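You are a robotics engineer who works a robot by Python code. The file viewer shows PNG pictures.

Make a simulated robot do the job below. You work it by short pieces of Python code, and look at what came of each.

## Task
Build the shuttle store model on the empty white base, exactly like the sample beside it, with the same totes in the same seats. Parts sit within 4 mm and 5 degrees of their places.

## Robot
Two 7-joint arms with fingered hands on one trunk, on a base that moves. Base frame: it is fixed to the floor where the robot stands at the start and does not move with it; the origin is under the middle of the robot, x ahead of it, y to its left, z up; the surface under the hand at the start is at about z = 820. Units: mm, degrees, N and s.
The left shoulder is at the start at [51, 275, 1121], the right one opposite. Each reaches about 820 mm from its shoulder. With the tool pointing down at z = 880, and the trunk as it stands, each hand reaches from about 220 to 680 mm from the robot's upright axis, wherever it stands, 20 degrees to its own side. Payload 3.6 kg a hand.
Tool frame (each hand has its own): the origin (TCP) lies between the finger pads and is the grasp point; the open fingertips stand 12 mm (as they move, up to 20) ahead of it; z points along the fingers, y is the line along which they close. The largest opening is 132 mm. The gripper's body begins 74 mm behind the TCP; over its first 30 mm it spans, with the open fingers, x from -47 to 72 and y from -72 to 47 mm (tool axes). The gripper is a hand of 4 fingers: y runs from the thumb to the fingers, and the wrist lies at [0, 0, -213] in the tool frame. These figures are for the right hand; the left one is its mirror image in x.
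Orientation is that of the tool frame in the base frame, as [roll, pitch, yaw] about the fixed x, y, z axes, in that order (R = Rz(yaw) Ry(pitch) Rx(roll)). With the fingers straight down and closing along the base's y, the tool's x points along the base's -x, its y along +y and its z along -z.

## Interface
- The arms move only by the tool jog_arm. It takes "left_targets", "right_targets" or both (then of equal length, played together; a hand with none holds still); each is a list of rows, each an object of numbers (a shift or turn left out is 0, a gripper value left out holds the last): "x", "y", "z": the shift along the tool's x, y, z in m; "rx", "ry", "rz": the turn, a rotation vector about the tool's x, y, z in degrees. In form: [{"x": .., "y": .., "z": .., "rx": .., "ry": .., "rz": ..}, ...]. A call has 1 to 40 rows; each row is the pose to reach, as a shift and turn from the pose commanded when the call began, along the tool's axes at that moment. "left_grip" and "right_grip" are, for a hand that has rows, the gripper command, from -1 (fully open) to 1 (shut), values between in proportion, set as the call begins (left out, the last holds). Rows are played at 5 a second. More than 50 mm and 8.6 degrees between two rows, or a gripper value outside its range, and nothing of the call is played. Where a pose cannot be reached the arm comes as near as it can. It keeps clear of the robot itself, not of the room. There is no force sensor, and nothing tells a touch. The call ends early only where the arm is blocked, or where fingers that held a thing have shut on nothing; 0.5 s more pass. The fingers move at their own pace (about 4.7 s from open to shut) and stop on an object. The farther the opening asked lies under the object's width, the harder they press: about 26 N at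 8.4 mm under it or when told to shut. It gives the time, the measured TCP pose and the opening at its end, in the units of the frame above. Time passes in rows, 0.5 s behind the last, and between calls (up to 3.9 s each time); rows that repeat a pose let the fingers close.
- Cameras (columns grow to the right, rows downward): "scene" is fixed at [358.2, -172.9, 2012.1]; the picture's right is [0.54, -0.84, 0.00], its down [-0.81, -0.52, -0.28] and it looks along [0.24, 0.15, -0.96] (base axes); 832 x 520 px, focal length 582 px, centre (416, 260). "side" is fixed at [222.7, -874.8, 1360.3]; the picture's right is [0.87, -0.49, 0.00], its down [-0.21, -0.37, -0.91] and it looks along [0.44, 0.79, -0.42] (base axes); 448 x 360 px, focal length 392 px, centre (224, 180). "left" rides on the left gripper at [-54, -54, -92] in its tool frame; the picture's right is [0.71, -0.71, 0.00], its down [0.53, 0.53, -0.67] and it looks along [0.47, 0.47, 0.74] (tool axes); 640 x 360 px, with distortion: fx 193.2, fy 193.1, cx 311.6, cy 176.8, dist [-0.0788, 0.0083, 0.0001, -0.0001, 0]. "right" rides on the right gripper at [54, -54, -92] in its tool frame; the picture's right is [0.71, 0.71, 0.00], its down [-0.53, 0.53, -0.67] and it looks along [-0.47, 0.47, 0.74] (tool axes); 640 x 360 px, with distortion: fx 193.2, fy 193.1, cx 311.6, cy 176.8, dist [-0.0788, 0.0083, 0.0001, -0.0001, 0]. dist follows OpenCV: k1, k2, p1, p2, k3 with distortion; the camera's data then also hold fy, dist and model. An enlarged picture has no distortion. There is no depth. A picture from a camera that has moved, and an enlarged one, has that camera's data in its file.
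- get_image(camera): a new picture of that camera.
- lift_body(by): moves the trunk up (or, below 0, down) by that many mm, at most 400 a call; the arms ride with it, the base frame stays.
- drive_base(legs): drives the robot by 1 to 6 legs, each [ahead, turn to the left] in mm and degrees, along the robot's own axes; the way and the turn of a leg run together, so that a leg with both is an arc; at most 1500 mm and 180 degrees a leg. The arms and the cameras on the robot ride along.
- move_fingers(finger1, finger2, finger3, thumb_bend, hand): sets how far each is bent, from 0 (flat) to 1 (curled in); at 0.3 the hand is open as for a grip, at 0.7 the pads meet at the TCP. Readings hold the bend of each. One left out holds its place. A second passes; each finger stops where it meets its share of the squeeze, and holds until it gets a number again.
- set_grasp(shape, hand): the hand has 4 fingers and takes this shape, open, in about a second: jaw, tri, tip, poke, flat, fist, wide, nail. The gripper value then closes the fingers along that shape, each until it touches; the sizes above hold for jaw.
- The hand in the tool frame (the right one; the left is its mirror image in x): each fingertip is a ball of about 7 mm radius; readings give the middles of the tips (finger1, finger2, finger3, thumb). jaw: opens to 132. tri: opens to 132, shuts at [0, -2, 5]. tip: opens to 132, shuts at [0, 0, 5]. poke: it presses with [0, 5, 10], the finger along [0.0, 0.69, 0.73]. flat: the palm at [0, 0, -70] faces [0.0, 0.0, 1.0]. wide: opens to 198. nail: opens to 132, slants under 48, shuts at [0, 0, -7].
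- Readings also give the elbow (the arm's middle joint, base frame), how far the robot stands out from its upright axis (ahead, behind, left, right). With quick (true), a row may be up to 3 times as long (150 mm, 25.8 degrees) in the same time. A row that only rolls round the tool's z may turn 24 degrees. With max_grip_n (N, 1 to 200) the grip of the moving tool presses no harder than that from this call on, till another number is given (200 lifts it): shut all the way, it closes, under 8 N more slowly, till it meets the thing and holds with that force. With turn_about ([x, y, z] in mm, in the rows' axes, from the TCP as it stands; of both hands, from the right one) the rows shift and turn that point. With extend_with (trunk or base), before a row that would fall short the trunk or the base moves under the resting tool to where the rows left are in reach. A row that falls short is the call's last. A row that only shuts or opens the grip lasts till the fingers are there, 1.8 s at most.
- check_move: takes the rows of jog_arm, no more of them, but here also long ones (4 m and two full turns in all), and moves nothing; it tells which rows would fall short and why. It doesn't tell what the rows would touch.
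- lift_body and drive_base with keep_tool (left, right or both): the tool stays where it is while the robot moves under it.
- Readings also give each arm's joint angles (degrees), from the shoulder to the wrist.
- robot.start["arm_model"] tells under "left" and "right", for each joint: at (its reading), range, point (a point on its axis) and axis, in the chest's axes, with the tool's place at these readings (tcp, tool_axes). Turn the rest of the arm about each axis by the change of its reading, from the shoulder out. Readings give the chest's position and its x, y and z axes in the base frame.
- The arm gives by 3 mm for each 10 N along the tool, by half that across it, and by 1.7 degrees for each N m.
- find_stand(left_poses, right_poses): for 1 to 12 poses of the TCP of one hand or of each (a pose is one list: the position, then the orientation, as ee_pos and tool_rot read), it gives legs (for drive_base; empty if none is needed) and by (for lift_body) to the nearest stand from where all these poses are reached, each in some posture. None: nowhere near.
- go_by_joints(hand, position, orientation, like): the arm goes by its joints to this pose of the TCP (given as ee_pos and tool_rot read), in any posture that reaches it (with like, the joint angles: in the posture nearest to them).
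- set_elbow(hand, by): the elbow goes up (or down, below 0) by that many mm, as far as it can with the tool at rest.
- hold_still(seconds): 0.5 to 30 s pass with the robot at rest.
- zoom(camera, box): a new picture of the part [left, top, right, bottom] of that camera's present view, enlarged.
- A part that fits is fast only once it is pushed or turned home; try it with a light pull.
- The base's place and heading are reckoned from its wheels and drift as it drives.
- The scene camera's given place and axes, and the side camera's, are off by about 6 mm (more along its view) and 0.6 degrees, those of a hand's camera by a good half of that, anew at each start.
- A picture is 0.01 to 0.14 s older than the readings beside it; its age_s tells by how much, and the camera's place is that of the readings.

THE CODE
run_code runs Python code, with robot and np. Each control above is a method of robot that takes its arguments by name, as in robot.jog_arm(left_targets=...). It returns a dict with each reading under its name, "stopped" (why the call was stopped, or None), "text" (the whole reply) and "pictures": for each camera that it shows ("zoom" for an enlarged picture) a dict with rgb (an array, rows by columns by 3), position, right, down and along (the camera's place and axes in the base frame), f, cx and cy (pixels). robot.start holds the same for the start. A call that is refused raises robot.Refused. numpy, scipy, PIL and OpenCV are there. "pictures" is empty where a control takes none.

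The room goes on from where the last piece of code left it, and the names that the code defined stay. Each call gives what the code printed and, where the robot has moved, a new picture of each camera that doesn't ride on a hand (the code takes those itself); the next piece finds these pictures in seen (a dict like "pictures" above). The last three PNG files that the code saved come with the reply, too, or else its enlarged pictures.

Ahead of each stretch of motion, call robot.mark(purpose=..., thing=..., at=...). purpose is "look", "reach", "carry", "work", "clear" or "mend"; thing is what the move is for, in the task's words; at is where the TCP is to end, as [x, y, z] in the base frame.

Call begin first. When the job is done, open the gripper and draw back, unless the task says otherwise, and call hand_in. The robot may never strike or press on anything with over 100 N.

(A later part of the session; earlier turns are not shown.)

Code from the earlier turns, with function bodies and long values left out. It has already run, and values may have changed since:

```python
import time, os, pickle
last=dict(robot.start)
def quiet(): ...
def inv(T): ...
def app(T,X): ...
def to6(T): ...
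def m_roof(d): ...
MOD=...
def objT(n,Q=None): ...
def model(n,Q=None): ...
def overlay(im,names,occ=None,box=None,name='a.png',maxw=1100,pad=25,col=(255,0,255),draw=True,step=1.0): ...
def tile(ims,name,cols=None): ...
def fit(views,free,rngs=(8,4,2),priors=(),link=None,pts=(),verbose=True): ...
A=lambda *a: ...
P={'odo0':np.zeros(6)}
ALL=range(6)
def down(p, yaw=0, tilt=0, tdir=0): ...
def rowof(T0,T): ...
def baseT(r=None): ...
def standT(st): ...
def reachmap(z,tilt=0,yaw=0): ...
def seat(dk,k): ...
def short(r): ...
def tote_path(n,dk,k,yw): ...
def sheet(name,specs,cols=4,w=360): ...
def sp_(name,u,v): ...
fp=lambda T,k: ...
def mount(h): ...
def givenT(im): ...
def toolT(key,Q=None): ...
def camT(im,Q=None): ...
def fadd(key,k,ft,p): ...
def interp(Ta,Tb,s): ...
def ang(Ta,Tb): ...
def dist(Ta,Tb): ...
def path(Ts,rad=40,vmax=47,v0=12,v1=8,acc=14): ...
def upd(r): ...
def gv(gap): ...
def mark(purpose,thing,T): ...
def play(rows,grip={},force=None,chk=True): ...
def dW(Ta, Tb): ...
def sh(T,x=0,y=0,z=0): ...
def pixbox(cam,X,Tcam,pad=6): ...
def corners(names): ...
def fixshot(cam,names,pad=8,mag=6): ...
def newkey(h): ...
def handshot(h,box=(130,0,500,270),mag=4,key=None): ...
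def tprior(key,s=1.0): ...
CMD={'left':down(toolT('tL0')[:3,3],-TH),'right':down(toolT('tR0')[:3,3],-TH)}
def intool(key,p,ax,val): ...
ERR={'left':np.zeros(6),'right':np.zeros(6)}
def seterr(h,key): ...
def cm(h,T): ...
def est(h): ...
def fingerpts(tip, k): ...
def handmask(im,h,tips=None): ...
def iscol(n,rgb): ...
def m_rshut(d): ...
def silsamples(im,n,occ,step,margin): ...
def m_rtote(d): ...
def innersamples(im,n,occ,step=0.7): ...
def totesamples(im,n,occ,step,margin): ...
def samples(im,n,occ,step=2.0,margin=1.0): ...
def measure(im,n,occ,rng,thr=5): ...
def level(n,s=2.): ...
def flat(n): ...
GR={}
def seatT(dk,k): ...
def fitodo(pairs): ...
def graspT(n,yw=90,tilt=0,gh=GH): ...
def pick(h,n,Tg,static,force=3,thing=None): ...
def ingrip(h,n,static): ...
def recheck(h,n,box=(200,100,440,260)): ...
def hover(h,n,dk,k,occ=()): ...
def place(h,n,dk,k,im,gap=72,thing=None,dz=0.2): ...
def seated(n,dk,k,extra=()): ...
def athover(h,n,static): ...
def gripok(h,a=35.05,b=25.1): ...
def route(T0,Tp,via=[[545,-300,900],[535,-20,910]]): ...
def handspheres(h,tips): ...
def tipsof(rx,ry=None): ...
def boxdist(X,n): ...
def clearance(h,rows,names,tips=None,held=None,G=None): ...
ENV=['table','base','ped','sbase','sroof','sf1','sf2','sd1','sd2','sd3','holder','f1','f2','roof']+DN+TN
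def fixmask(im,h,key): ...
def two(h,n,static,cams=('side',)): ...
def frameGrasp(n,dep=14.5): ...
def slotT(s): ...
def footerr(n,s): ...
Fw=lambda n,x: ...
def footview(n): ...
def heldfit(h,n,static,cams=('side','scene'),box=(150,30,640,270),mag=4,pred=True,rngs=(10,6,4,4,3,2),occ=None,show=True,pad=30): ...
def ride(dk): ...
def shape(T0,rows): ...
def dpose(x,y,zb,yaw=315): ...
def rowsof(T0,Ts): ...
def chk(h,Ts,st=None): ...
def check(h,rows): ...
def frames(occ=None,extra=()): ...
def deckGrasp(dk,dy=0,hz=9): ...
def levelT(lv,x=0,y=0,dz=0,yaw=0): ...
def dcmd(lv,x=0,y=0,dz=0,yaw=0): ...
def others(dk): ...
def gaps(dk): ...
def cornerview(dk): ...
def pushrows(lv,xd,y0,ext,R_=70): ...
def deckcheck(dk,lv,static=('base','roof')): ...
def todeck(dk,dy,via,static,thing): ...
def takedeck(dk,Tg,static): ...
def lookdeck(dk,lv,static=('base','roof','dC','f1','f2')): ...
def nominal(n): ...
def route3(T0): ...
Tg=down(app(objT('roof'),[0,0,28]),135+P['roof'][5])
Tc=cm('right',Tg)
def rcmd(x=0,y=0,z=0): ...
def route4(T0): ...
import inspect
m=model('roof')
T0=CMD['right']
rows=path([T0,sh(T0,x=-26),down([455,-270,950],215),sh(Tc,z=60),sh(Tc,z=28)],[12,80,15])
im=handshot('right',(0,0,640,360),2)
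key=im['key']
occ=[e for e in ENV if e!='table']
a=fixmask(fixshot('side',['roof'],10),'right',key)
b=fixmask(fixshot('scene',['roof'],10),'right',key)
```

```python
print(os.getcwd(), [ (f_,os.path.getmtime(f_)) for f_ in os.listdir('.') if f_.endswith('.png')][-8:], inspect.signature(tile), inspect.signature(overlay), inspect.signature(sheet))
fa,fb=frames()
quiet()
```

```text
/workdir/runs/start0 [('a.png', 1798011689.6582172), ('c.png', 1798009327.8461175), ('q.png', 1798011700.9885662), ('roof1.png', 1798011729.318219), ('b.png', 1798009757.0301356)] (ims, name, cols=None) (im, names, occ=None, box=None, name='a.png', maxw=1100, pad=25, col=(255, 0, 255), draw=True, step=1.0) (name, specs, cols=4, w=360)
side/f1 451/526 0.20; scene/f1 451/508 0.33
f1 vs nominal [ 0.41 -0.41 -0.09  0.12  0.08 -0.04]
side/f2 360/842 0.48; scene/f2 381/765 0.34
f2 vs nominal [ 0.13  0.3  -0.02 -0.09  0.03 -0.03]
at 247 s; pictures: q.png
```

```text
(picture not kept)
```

View /workdir/runs/start0/roof1.png

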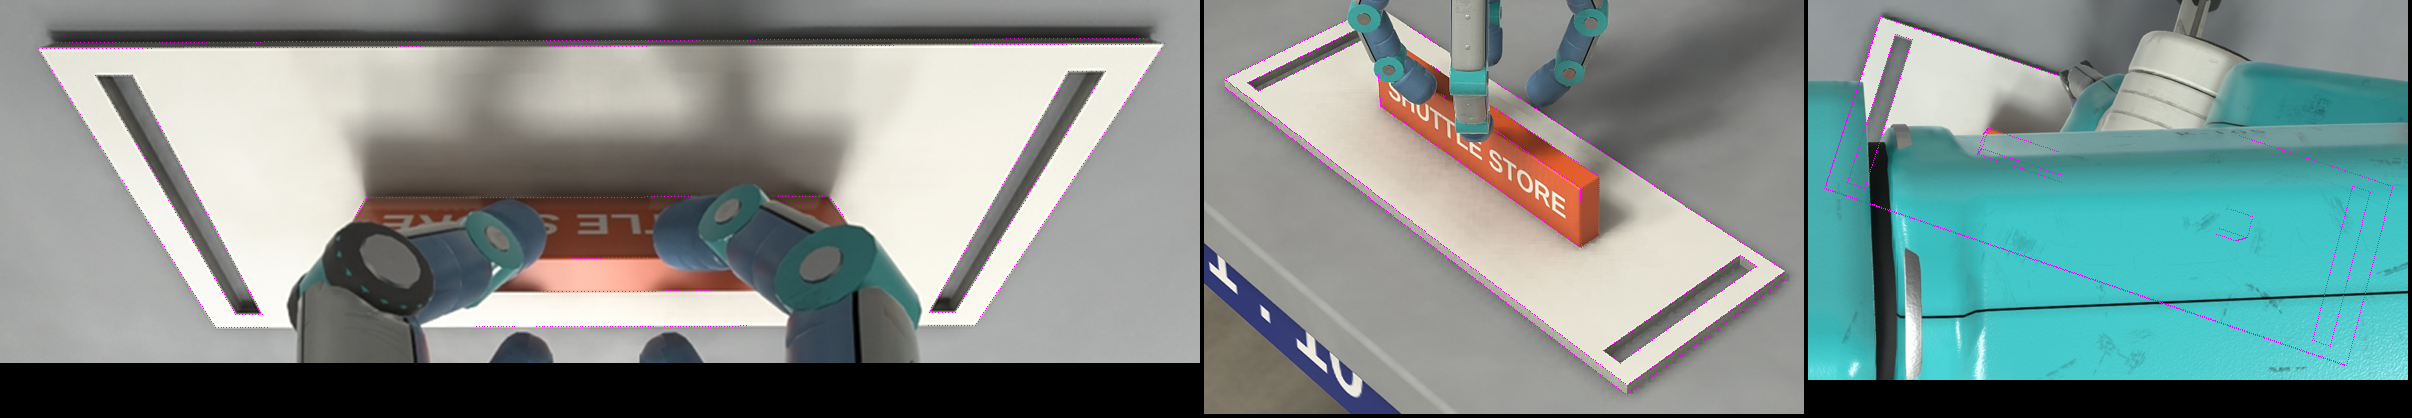

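```python
occ=[e for e in ENV if e!='table']
SAVE={k:v.copy() for k,v in P.items()}
V=[fixmask(fa,'right',key),fb]
for n in ['dB','dA','dC']:
    fit([(v,[n],occ) for v in V],{n:ALL},(4,3,2),[level(n,0.3)]);print(n,dW(objT(n),nominal(n)))
for n in ['red','green','shuttle','orange','purple','black']:
    print(n,dW(objT(n),nominal(n)))
names=['dB','dA','dC','red','green','shuttle','orange','purple','black']
tile([overlay(v,names,occ=occ,name=None,maxw=780,pad=60) for v in V],'a.png')
```

```text
side/dB 239/311 0.39; scene/dB 181/292 0.20
dB [-0.31  0.98  0.11  0.04  0.05  0.12]
side/dA 309/578 0.61; scene/dA 206/300 0.19
dA [-0.27 -0.03  0.17  0.03 -0.04 -0.32]
side/dC 246/647 0.61; scene/dC 544/730 0.27
dC [-0.01 -1.37  0.2   0.01 -0.11 -0.06]
red [-1.33  1.11  0.33  0.07 -0.06  0.76]
green [-1.33  1.12  0.19  0.07 -0.06  0.5 ]
shuttle [ 0.19  0.89  0.43 -0.49  0.28  0.24]
orange [ 0.53  2.    0.42  0.33 -0.67 -0.52]
purple [-0.31 -0.25  0.18 -0.02 -0.12  0.09]
black [-0.12 -1.36  0.23 -0.02 -0.12 -2.31]
at 247 s; pictures: a.png
```

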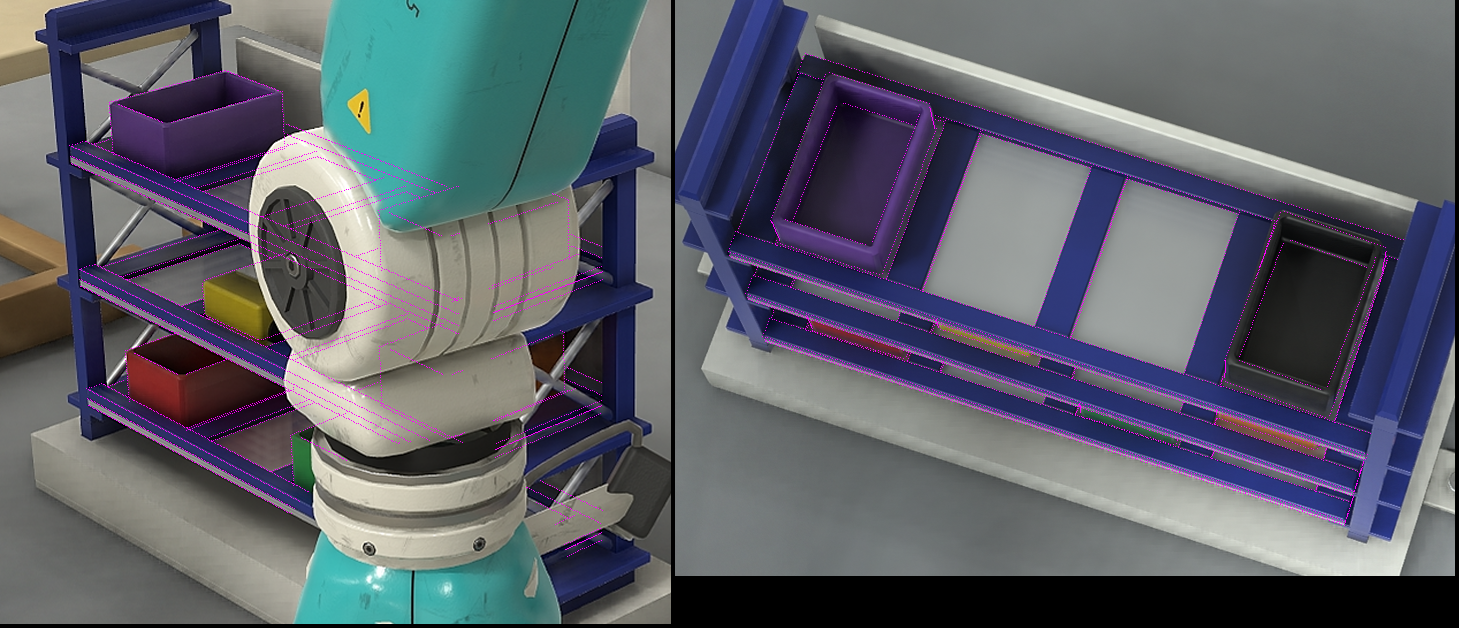

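```python
Tg=down(app(objT('roof'),[0.15,0,28]),135+P['roof'][5]);Tc=cm('right',Tg)
mark('reach','roof',Tg)
r=play({'right':path([CMD['right'],Tc],v0=8,v1=5)})
r=play({'right':[Tc]},{'right':1},force=10)
print(last['right_fingertips'],last['right_finger_gap'])
GR['right']=inv(Tg)@objT('roof')
im=handshot('right',(0,0,640,360),2);key=im['key']
a=fixmask(fixshot('side',['roof'],10),'right',key)
p0=P['roof'].copy()
fit([(a,['roof'],occ)],{'roof':ALL},(6,4,3,2),[level('roof',0.5)]);print(P['roof']-p0)
fit([(im,['roof'],occ)],{key:ALL},(12,8,5,4,3,2),[tprior(key,1.0)]);seterr('right',key)
G=inv(toolT(key))@objT('roof');print(to6(inv(GR['right'])@G));GR['right']=G
tile([overlay(im,['roof'],occ=occ,name=None,maxw=900),overlay(a,['roof'],occ=occ,name=None,maxw=600)],'a.png')
```

```text
right: 5 rows, t=248.6 read-cmd [-1.22  2.22 -0.22  0.14 -0.14 -0.24] gap 39.7 elbow [ 399. -478. 1332.] q [ -21.   82.  -57.  107. -152.   27.   36.]
right: 1 rows, t=250.4 read-cmd [-1.34  1.74 -0.62  0.   -0.14 -0.24] gap 16.5 elbow [ 398. -480. 1331.] q [ -21.   82.  -57.  107. -152.   27.   36.]
[[13.3, 0.4, 5.2], [0.6, 15.5, 4.6], [-15.8, 0.4, 4.2], [-0.4, -13.1, 4.9]] 16.5
side/roof 583/591 0.09
[-1.09 -0.12  0.1  -0.11  0.03  0.22]
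right/roof 509/520 0.11
right seen-cmd [-0.02  2.93 -0.78  0.08 -0.03 -0.18]
[-1.18 -0.43 -0.18  0.1   0.34  0.32]
at 250 s; pictures: scene, side, a.png
```

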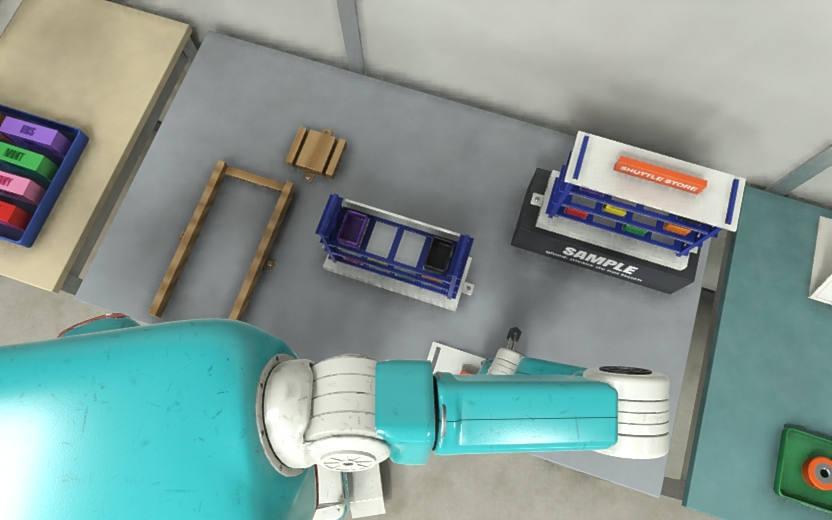

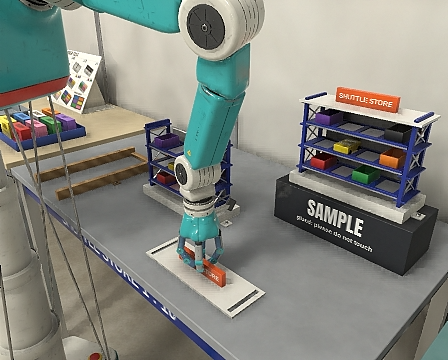

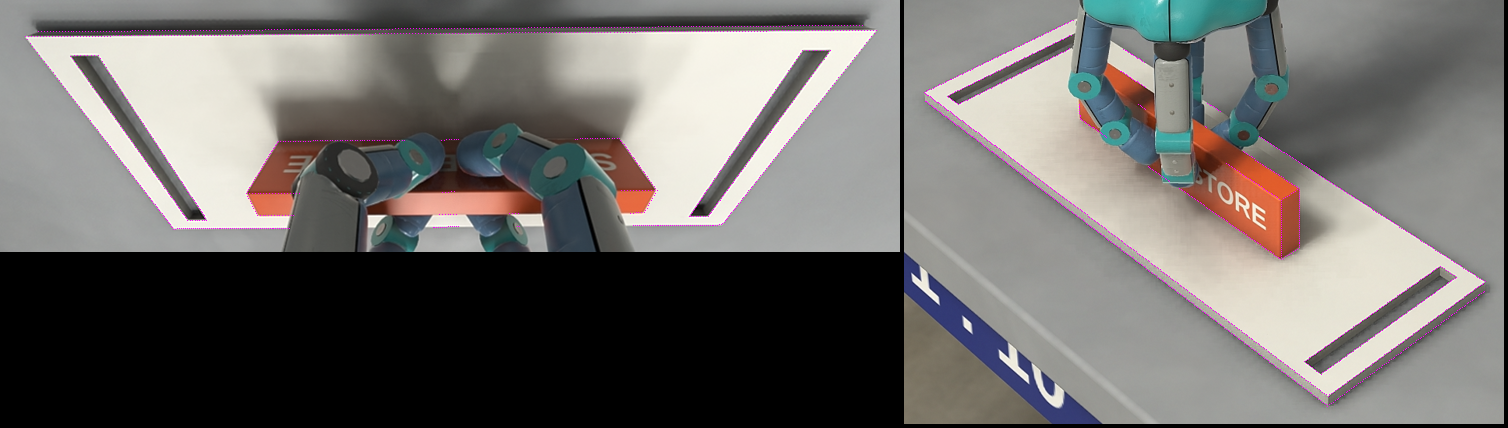

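```python
mark('carry','roof',nominal('roof')@inv(GR['right']))
T0=CMD['right']
r=play({'right':[sh(T0,z=3),sh(T0,z=8),sh(T0,z=14)]})
print(last['right_fingertips'],last['right_finger_gap'])
def roofin(show=True):
    im=handshot('right',(0,0,640,360),2);key=im['key']
    P['roof']=to6(toolT(key)@GR['right'])
    fit([(im,['roof'],occ)],{'roof':ALL},(14,10,6,4,3,2),[])
    G=inv(toolT(key))@objT('roof');print('change in hand',to6(inv(GR['right'])@G));GR['right']=G
    a=fixmask(fixshot('side',['roof'],10),'right',key)
    fit([(a,['roof'],occ)],{'roof':ALL},(10,6,4,3,2),[('roof',P['roof'].copy(),[2,2,2,1,1,1])]);print(P['roof'])
    tile([overlay(im,['roof'],occ=occ,name=None,maxw=900),overlay(a,['roof'],occ=occ,name=None,maxw=600)],'a.png')
    return im,a
im,a=roofin()
```

```text
right: 3 rows, t=251.7 read-cmd [-1.02  1.35 -1.12  0.   -0.14 -0.24] gap 16.5 elbow [ 403. -483. 1344.] q [ -23.   84.  -56.  110. -152.   27.   37.]
[[13.3, 0.4, 5.2], [0.6, 15.5, 4.6], [-15.8, 0.4, 4.2], [-0.4, -13.1, 4.9]] 16.5
right/roof 511/520 0.11
change in hand [ 0.04 -0.06 -0.   -0.35 -0.04  0.  ]
side/roof 569/592 0.08
[ 431.31 -380.48  833.42   -0.5     0.03   -0.06]
at 252 s; pictures: scene, side, a.png
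```

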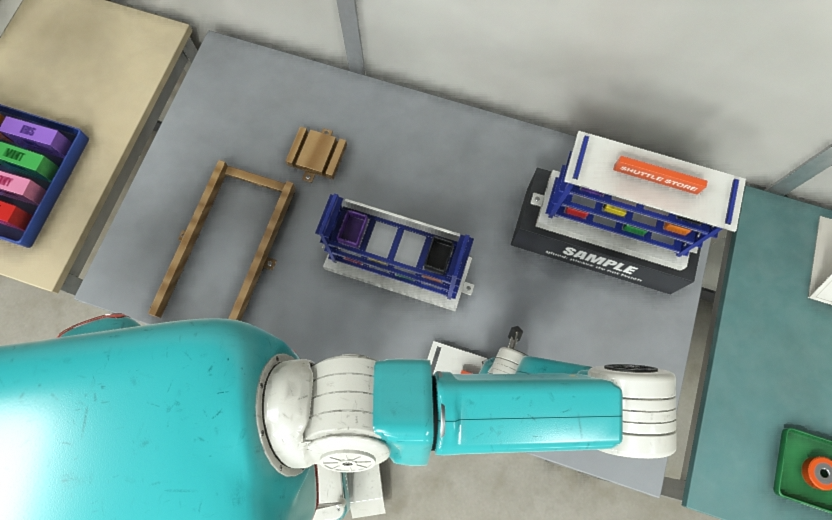

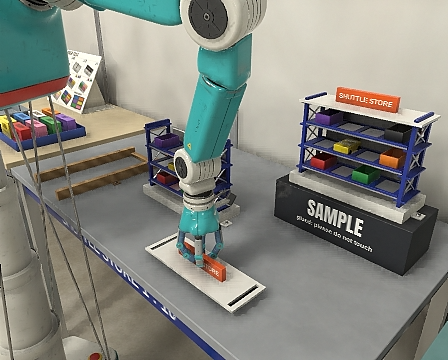

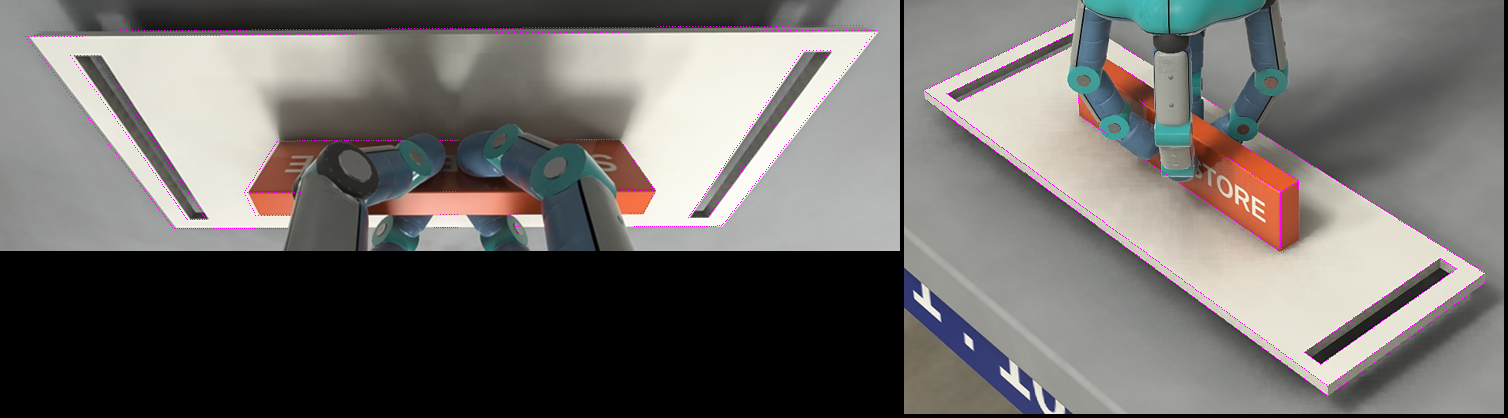

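```python
ERR['right']=A(-0.3,1.5,0,0.1,0,0)
T0=CMD['right']
rows=path([T0,sh(T0,z=35),rcmd(-125,-300,-40),rcmd(-95,-290,45),rcmd(-15,-170,45),rcmd(0,0,42),rcmd(0,0,17)],[25,60,40,60,15],vmax=32,v0=6,v1=4)
print(len(rows));clearance('right',rows,[e for e in ENV if e not in('roof',)],held='roof',G=GR['right'])
mark('carry','roof',nominal('roof')@inv(GR['right']))
r=play({'right':rows})
print(last['right_fingertips'],last['right_finger_gap'])
im,a=roofin()
print(dW(objT('roof'),nominal('roof')))
```

```text
28
hand clear {'table': 34.1}
load clear {'table': 16.7, 'base': 32.0, 'f1': 10.3, 'f2': 10.5}
right: 28 rows, t=259.8 read-cmd [ 0.07  2.05 -1.65 -0.08  0.23  0.02] gap 17.2 elbow [ 505. -390. 1259.] q [  15.   64.  -25.  126. -116.   97.   30.]
[[13.3, 0.4, 5.2], [0.2, 14.1, 4.0], [-15.8, 0.4, 4.2], [-0.4, -13.1, 4.9]] 17.2
right/roof 493/519 0.08
change in hand [ 0.02 -0.1   0.11 -0.09  0.44 -0.13]
side/roof 570/589 0.08
[ 610.17 -119.31 1040.92   -0.13    0.64   -0.14]
[ 0.9   0.47 16.46 -0.13  0.64 -0.1 ]
at 260 s; pictures: scene, side, a.png
```

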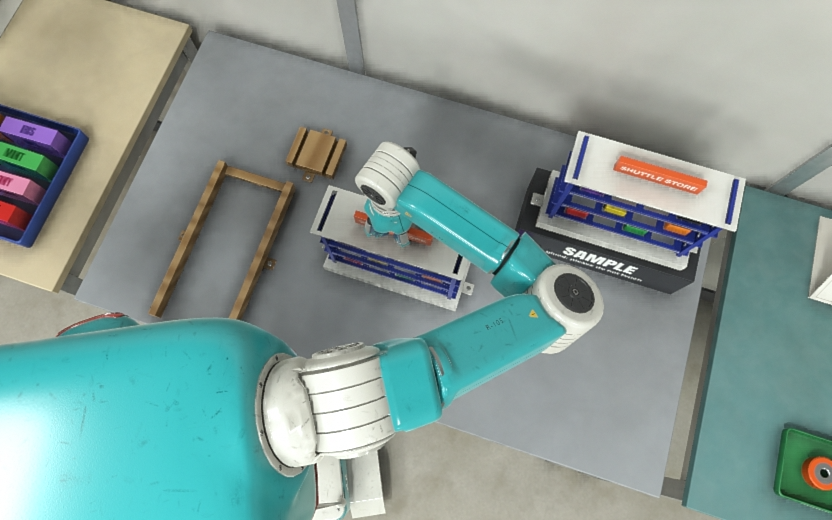

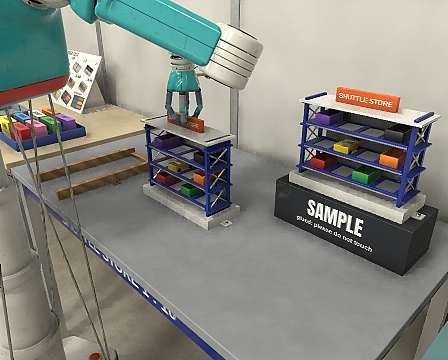

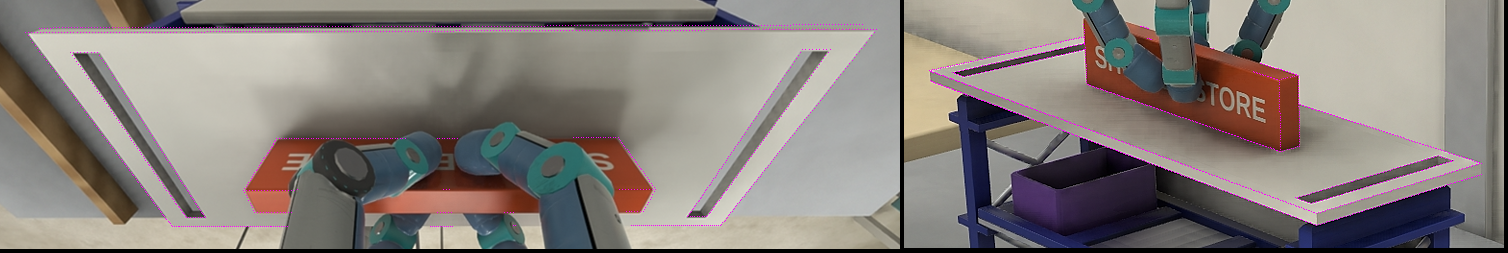

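```python
def roofcheck(held=True):
    im=handshot('right',(0,0,640,360),2);key=im['key']
    if held:
        P['roof']=to6(toolT(key)@GR['right'])
        fit([(im,['roof'],occ)],{'roof':ALL},(14,10,6,4,3,2),[])
        G=inv(toolT(key))@objT('roof');print('change in hand',to6(inv(GR['right'])@G));GR['right']=G
    V=[fixmask(fixshot(c_,['roof'],14),'right',key) for c_ in('side','scene')]
    fit([(v,['roof'],occ) for v in V],{'roof':ALL},(10,6,4,3,2),[('roof',P['roof'].copy(),[3,3,3,2,2,2])])
    print('roof vs nominal',dW(objT('roof'),nominal('roof')))
    if held: ERR['right']=dW(objT('roof')@inv(GR['right']),CMD['right']);print('ERR',ERR['right'])
    fa,fb=frames()
    for n,s_ in(('f1',1),('f2',-1)):
        tg=objT(n)@inv(slotT(s_))
        for x in(-40,40):
            pw=app(tg,app(nominal('roof'),[x,125*s_,11]));print(n,x,'tongue top in slot frame',np.round(app(inv(objT('roof')),pw)-[x,125*s_,0],2))
    tile([overlay(v,['roof','f1','f2'],occ=occ,name=None,maxw=780,pad=30) for v in V],'a.png')
    return [im]+V
V=roofcheck()
```

```text
right/roof 493/519 0.07
change in hand [-0. -0. -0.  0. -0.  0.]
side/roof 577/590 0.06; scene/roof 430/615 0.15
roof vs nominal [ 1.15  0.67 16.37 -0.12  0.65 -0.09]
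ERR [ 0.93  2.29 -0.75  0.07  0.21  0.04]
side/f1 297/333 0.24; scene/f1 150/169 0.35
f1 vs nominal [ 0.55 -0.34 -0.14  0.1   0.12 -0.09]
side/f2 690/781 0.32; scene/f2 162/230 0.46
f2 vs nominal [ 0.43  0.45 -0.09 -0.12  0.08  0.17]
f1 -40 tongue top in slot frame [-0.73 -1.   -5.63]
f1 40 tongue top in slot frame [-0.73 -1.   -4.89]
f2 -40 tongue top in slot frame [-0.45 -0.39 -6.12]
f2 40 tongue top in slot frame [-0.46 -0.04 -5.32]
at 260 s; pictures: a.png
```

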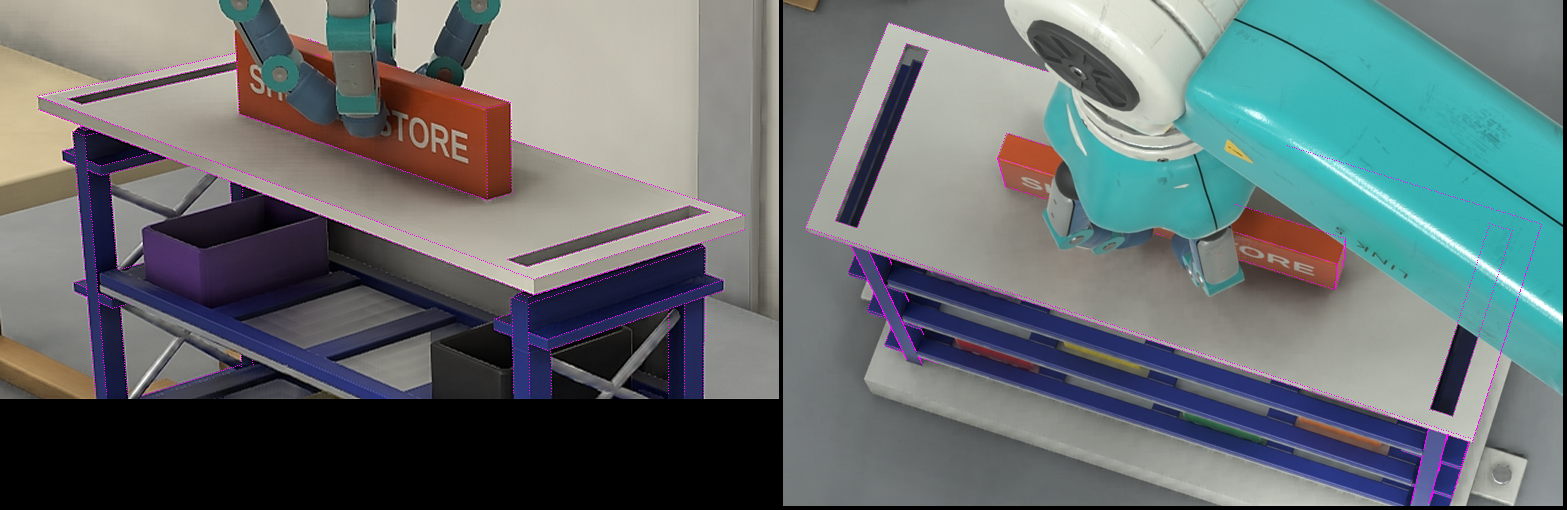

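```python
mark('carry','roof',nominal('roof')@inv(GR['right']))
r=play({'right':[rcmd(0.5,0.05,z) for z in (14.5,12.5,10.5,8.5,6.5)]})
print(last['right_fingertips'],last['right_finger_gap'])
V=roofcheck()
```

```text
right: 5 rows, t=261.3 read-cmd [ 0.07  2.14 -0.59  0.02  0.09 -0.06] gap 17.0 elbow [ 499. -390. 1258.] q [  14.   64.  -26.  126. -118.   95.   29.]
[[13.3, 0.4, 5.2], [0.2, 14.1, 4.0], [-15.3, 0.4, 3.2], [-0.4, -13.1, 4.9]] 17.0
right/roof 495/519 0.13
change in hand [-0.04 -0.01 -0.01 -0.06  0.19 -0.05]
side/roof 556/589 0.09; scene/roof 423/615 0.21
roof vs nominal [ 0.15 -0.58  5.96  0.03  0.15 -0.15]
ERR [ 0.6   1.62 -1.27  0.16  0.17 -0.05]
side/f1 253/290 0.24; scene/f1 140/154 0.34
f1 vs nominal [ 0.56 -0.6  -0.16  0.17  0.12 -0.12]
side/f2 691/781 0.31; scene/f2 189/284 0.43
f2 vs nominal [ 0.36  0.2  -0.11 -0.05  0.06  0.18]
f1 -40 tongue top in slot frame [ 0.08 -0.03  4.79]
f1 40 tongue top in slot frame [ 0.08 -0.    4.83]
f2 -40 tongue top in slot frame [0.51 0.56 4.94]
f2 40 tongue top in slot frame [0.51 1.01 5.07]
at 261 s; pictures: scene, side, a.png
```

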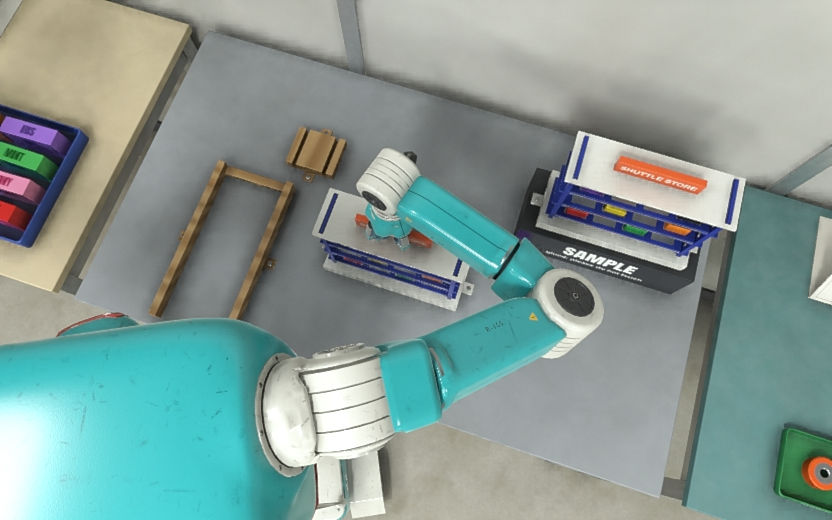

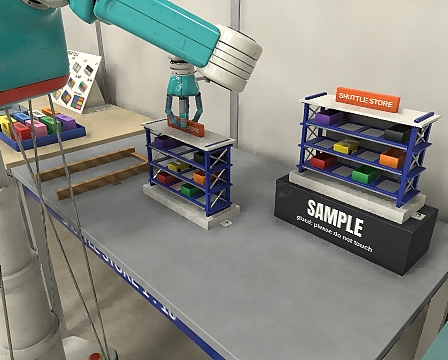

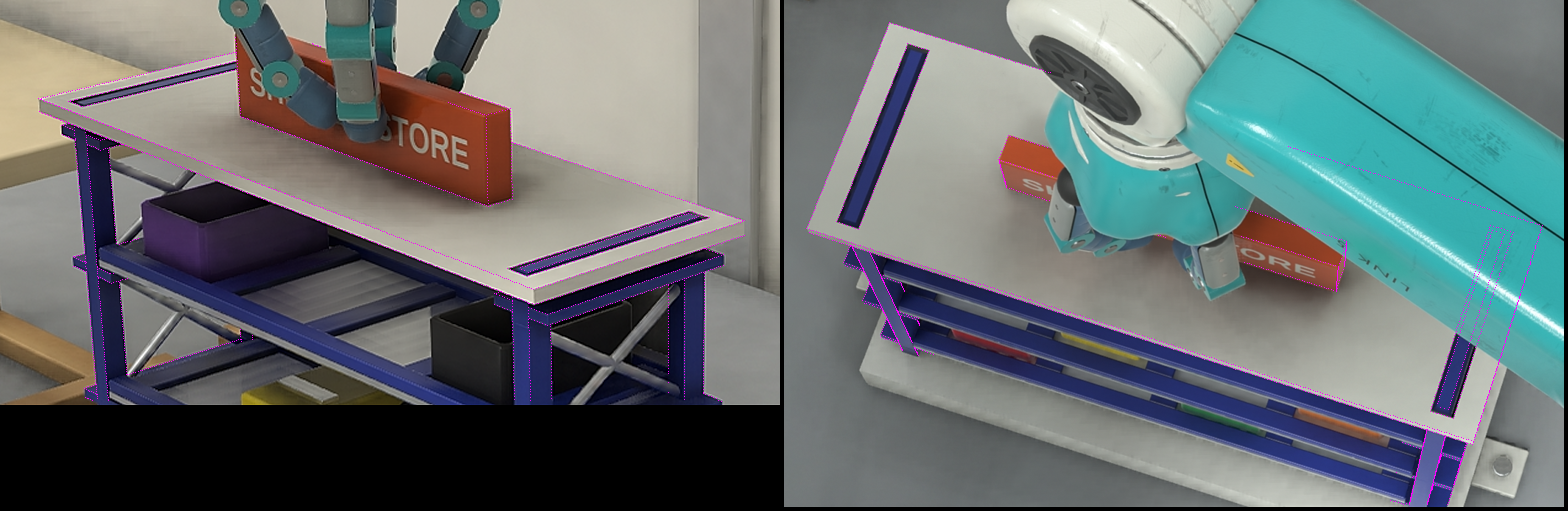

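```python
mark('carry','roof',nominal('roof')@inv(GR['right']))
r=play({'right':[rcmd(0.3,-0.1,z) for z in (4,2,0.3,-1,-2)]})
print(last['right_fingertips'],last['right_finger_gap'])
V=roofcheck()
```

```text
right: 5 rows, t=262.8 read-cmd [ 0.7   2.4   1.47  0.12  0.17 -0.21] gap 16.6 elbow [ 498. -387. 1255.] q [  14.   63.  -27.  125. -119.   95.   29.]
[[13.3, 0.4, 5.2], [0.3, 16.4, 3.7], [-16.2, 0.2, 3.1], [-0.4, -13.1, 4.9]] 16.6
right/roof 411/432 0.10
change in hand [-0.05 -0.11  0.26 -0.05 -0.08 -0.03]
side/roof 403/434 0.08; scene/roof 375/570 0.16
roof vs nominal [ 0.3   0.7  -0.08  0.02  0.02 -0.16]
ERR [ 0.71  2.49  0.38  0.23  0.27 -0.18]
side/f1 315/377 0.23; scene/f1 299/323 0.35
f1 vs nominal [ 0.62  0.2  -0.16 -0.05  0.14 -0.12]
side/f2 684/769 0.31; scene/f2 171/371 0.56
f2 vs nominal [ 0.24  0.75 -0.05 -0.2   0.04  0.14]
f1 -40 tongue top in slot frame [-0.04 -0.52 10.97]
f1 40 tongue top in slot frame [-0.04 -0.47 10.81]
f2 -40 tongue top in slot frame [ 0.29 -0.15 11.07]
f2 40 tongue top in slot frame [ 0.29  0.27 11.06]
at 263 s; pictures: scene, side, a.png
```

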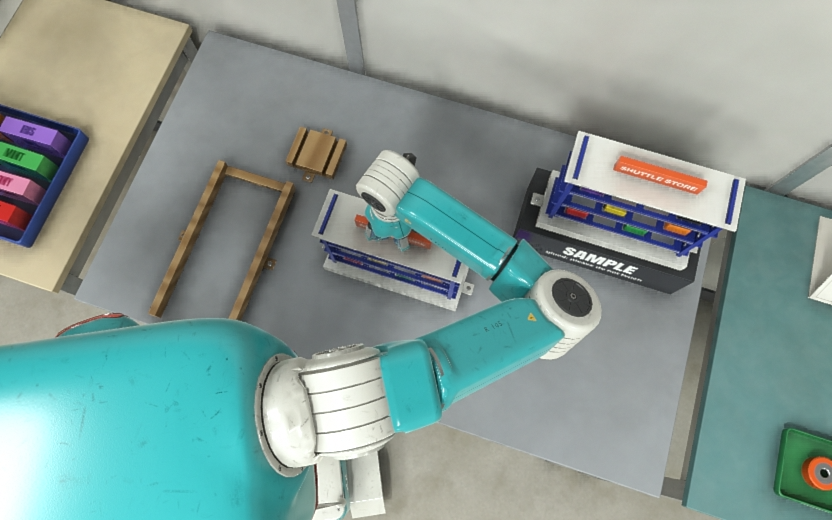

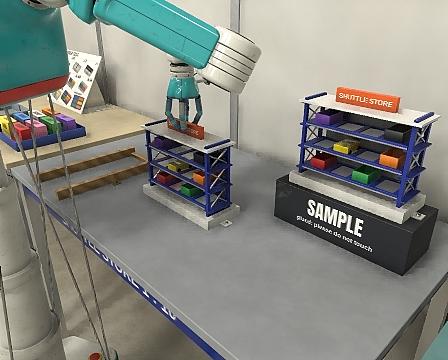

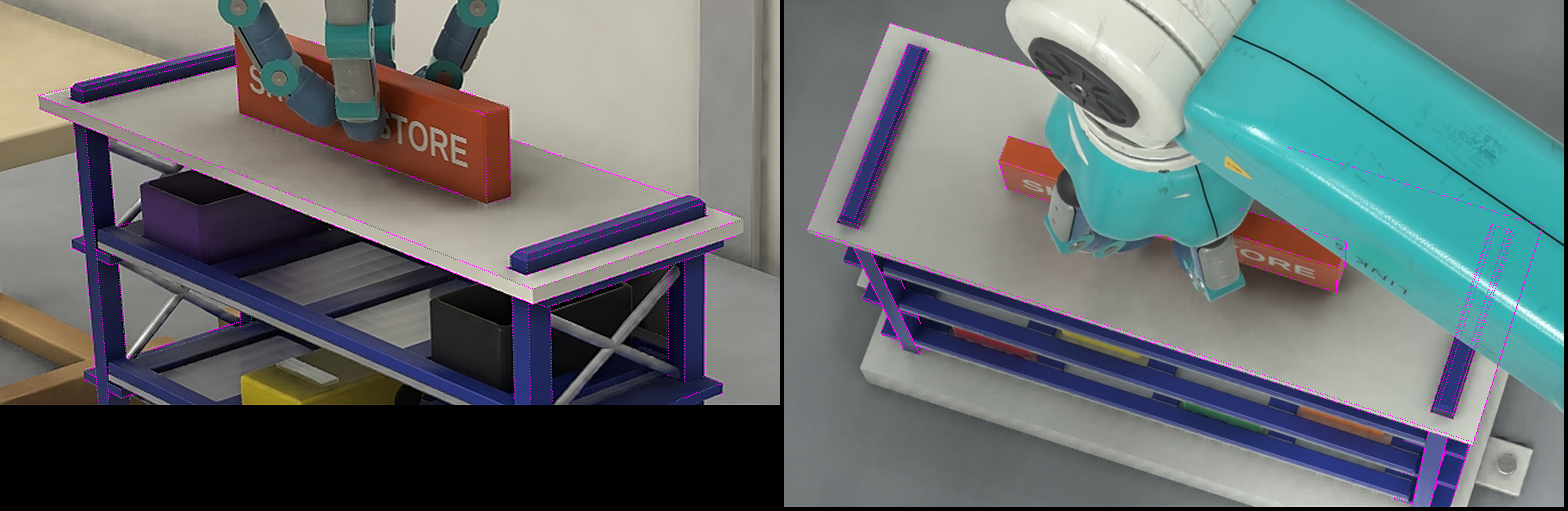

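```python
T0=CMD['right'];sv_=V[1];sc_=V[2]
print(camT(sv_)[:3,3],camT(sc_)[:3,3])
cs_=camT(sv_)[:3,3]
az=lambda p:np.degrees(np.arctan2(p[0]-cs_[0],p[1]-cs_[1]))
print('store az',az([562,20]),az([656,-260]))
for e in ([450,-230,1090],[430,-220,1090],[420,-260,1080],[440,-170,1090],[400,-300,1080]):
    rows=path([T0,sh(T0,z=55),down(e,135)],[25])
    print(e,len(rows),az(e),check('right',rows))
```

```text
[  -2.93 -899.61 1357.47] [ 306.86 -260.09 2016.69]
store az 31.563005349805056 45.8524311711777
[450, -230, 1090] 12 34.074751028388455 right hand would fall short: row 6, 7, 8, 9, 10, 11, 12 (row 6: joint 4 at its end (1 is at the shoulder); short by 5.0 mm and 0.0 degrees; the last pose is in reach with the trunk moved by -300.0 mm; with extend_with the robot looks for a place from which the rows are in reach)
[430, -220, 1090] 12 32.49822553121919 right hand would fall short: row 6, 7, 8, 9, 10, 11, 12 (row 6: joint 4 at its end (1 is at the shoulder); short by 18.0 mm and 0.0 degrees; the last pose is in reach with the trunk moved by -300.0 mm; with extend_with the robot looks for a place from which the rows are in reach)
[420, -260, 1080] 13 33.4739030998081 right hand would fall short: row 6, 7, 8, 9, 10, 11, 12, 13 (row 6: joint 4 at its end (1 is at the shoulder); short by 9.0 mm and 0.0 degrees; the last pose is in reach with the trunk moved by -350.0 mm; with extend_with the robot looks for a place from which the rows are in reach)
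[440, -170, 1090] 12 31.260986149104813 right hand would fall short: row 6, 7, 8, 9, 10, 11, 12 (row 6: joint 4 at its end (1 is at the shoulder); short by 6.0 mm and 0.0 degrees; the last pose is in reach with the trunk moved by -300.0 mm; with extend_with the robot looks for a place from which the rows are in reach)
[400, -300, 1080] 14 33.90056769686089 right hand would fall short: row 6, 7, 8, 9, 10, 11, 12, 13, 14 (row 6: joint 4 at its end (1 is at the shoulder); short by 6.0 mm and 0.0 degrees; the last pose is in reach with the trunk moved by -350.0 mm; with extend_with the robot looks for a place from which the rows are in reach)
at 263 s; pictures: scene, side
```

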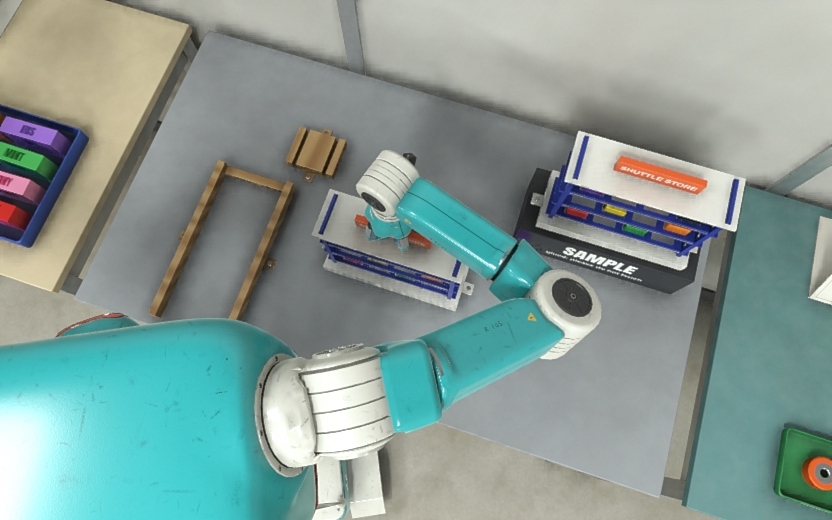

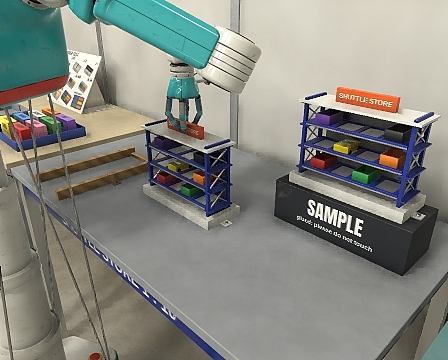

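```python
T0=CMD['right'];Te=down([535,-440,1120],135)
rows=path([T0,sh(T0,z=65),Te],[30])
print(len(rows),check('right',rows));clearance('right',rows[2:],[e for e in ENV],tips=tipsof(50))
mark('clear','roof',Te)
r=play({'right':[sh(T0,z=1)]},{'right':gv(42)})
print(last['right_fingertips'],last['right_finger_gap'])
V=roofcheck(False)
```

```text
15 every row is in reach
hand clear {'roof': 38.0}
right: 1 rows, t=263.5 read-cmd [ 0.6   2.42  0.47  0.12  0.17 -0.21] gap 21.7 elbow [ 498. -387. 1255.] q [  14.   63.  -27.  125. -119.   95.   29.]
[[15.6, -0.2, 4.9], [-0.6, 19.3, 5.4], [-18.9, 0.5, 5.1], [-0.1, -16.8, 4.4]] 21.7
side/roof 428/466 0.08; scene/roof 378/570 0.19
roof vs nominal [ 0.29  0.17 -0.13  0.01  0.03 -0.17]
side/f1 305/378 0.24; scene/f1 294/321 0.38
f1 vs nominal [ 0.6  -0.33 -0.17  0.1   0.13 -0.12]
side/f2 694/772 0.30; scene/f2 207/368 0.52
f2 vs nominal [ 0.34  0.23 -0.06 -0.06  0.04  0.11]
f1 -40 tongue top in slot frame [-0.07 -0.54 11.  ]
f1 40 tongue top in slot frame [-0.07 -0.46 10.86]
f2 -40 tongue top in slot frame [ 0.42 -0.13 11.11]
f2 40 tongue top in slot frame [ 0.42  0.26 11.1 ]
at 264 s; pictures: scene, side, a.png
```

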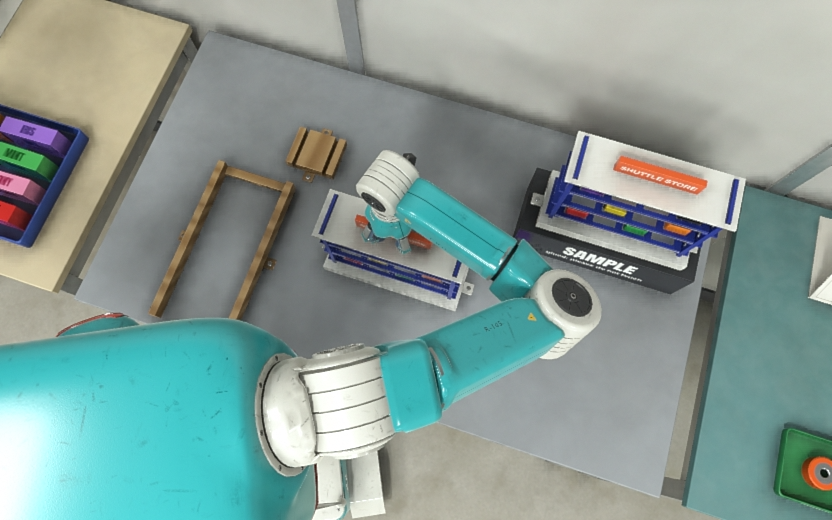

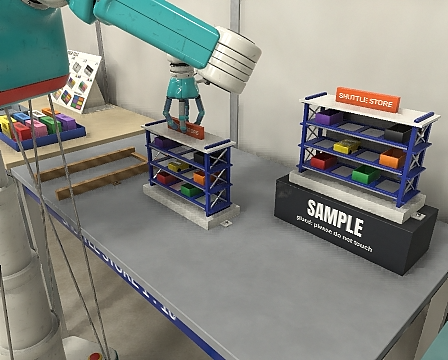

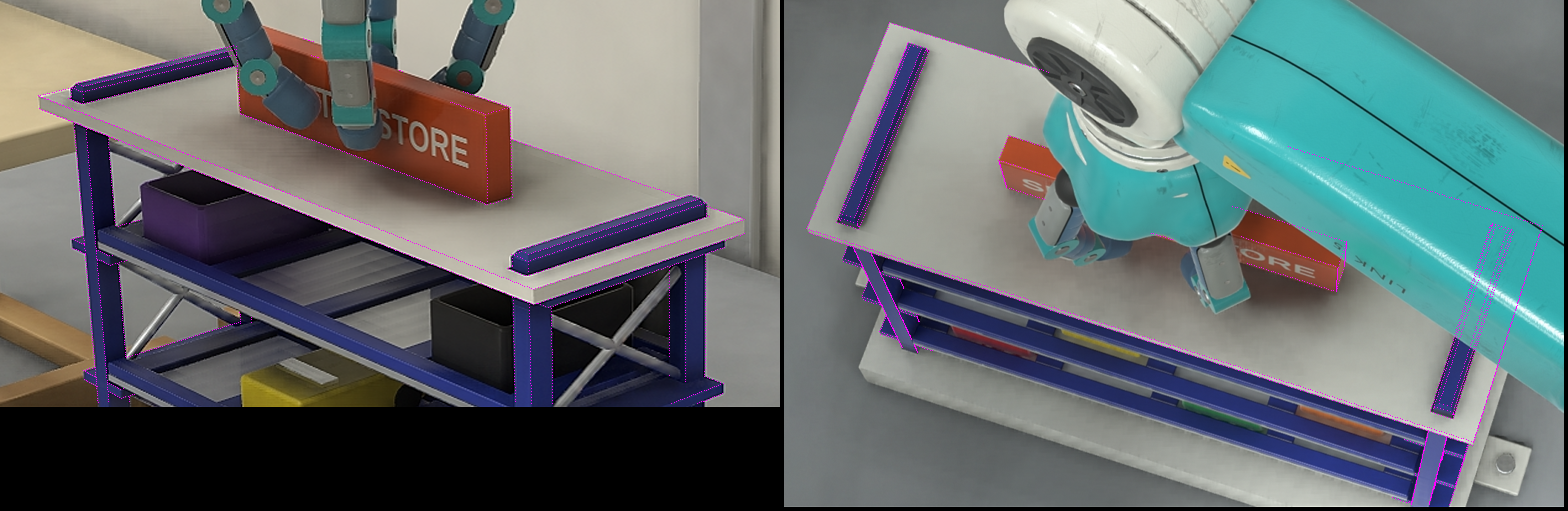

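```python
T0=CMD['right']
rows=path([T0,sh(T0,z=65),Te],[30],v0=6)
mark('clear','roof',Te)
r=play({'right':rows},{'right':-1},force=30)
print(last['right_finger_gap'],last['left_finger_gap'],last['stopped'])
mine=['base','roof','f1','f2'];smp=['sbase','sroof','sf1','sf2']
A1=fixshot('side',mine,6);A2=fixshot('side',smp,6);B1=fixshot('scene',mine,6);B2=fixshot('scene',smp,6)
tile([overlay(A1,mine,name=None,maxw=760,draw=False),overlay(A2,smp,name=None,maxw=760,draw=False)],'a.png')
tile([overlay(B1,mine,name=None,maxw=760,draw=False),overlay(B2,smp,name=None,maxw=760,draw=False)],'b.png')
```

```text
right: 18 rows, t=267.6 read-cmd [-1.21  1.38  0.3   0.14 -0.28 -0.25] gap 130.9 elbow [ 249. -491. 1323.] q [ -54.   56.   49.  120. -105.   94.  -29.]
130.9 72.1 None
at 268 s; pictures: scene, side, a.png, b.png
```

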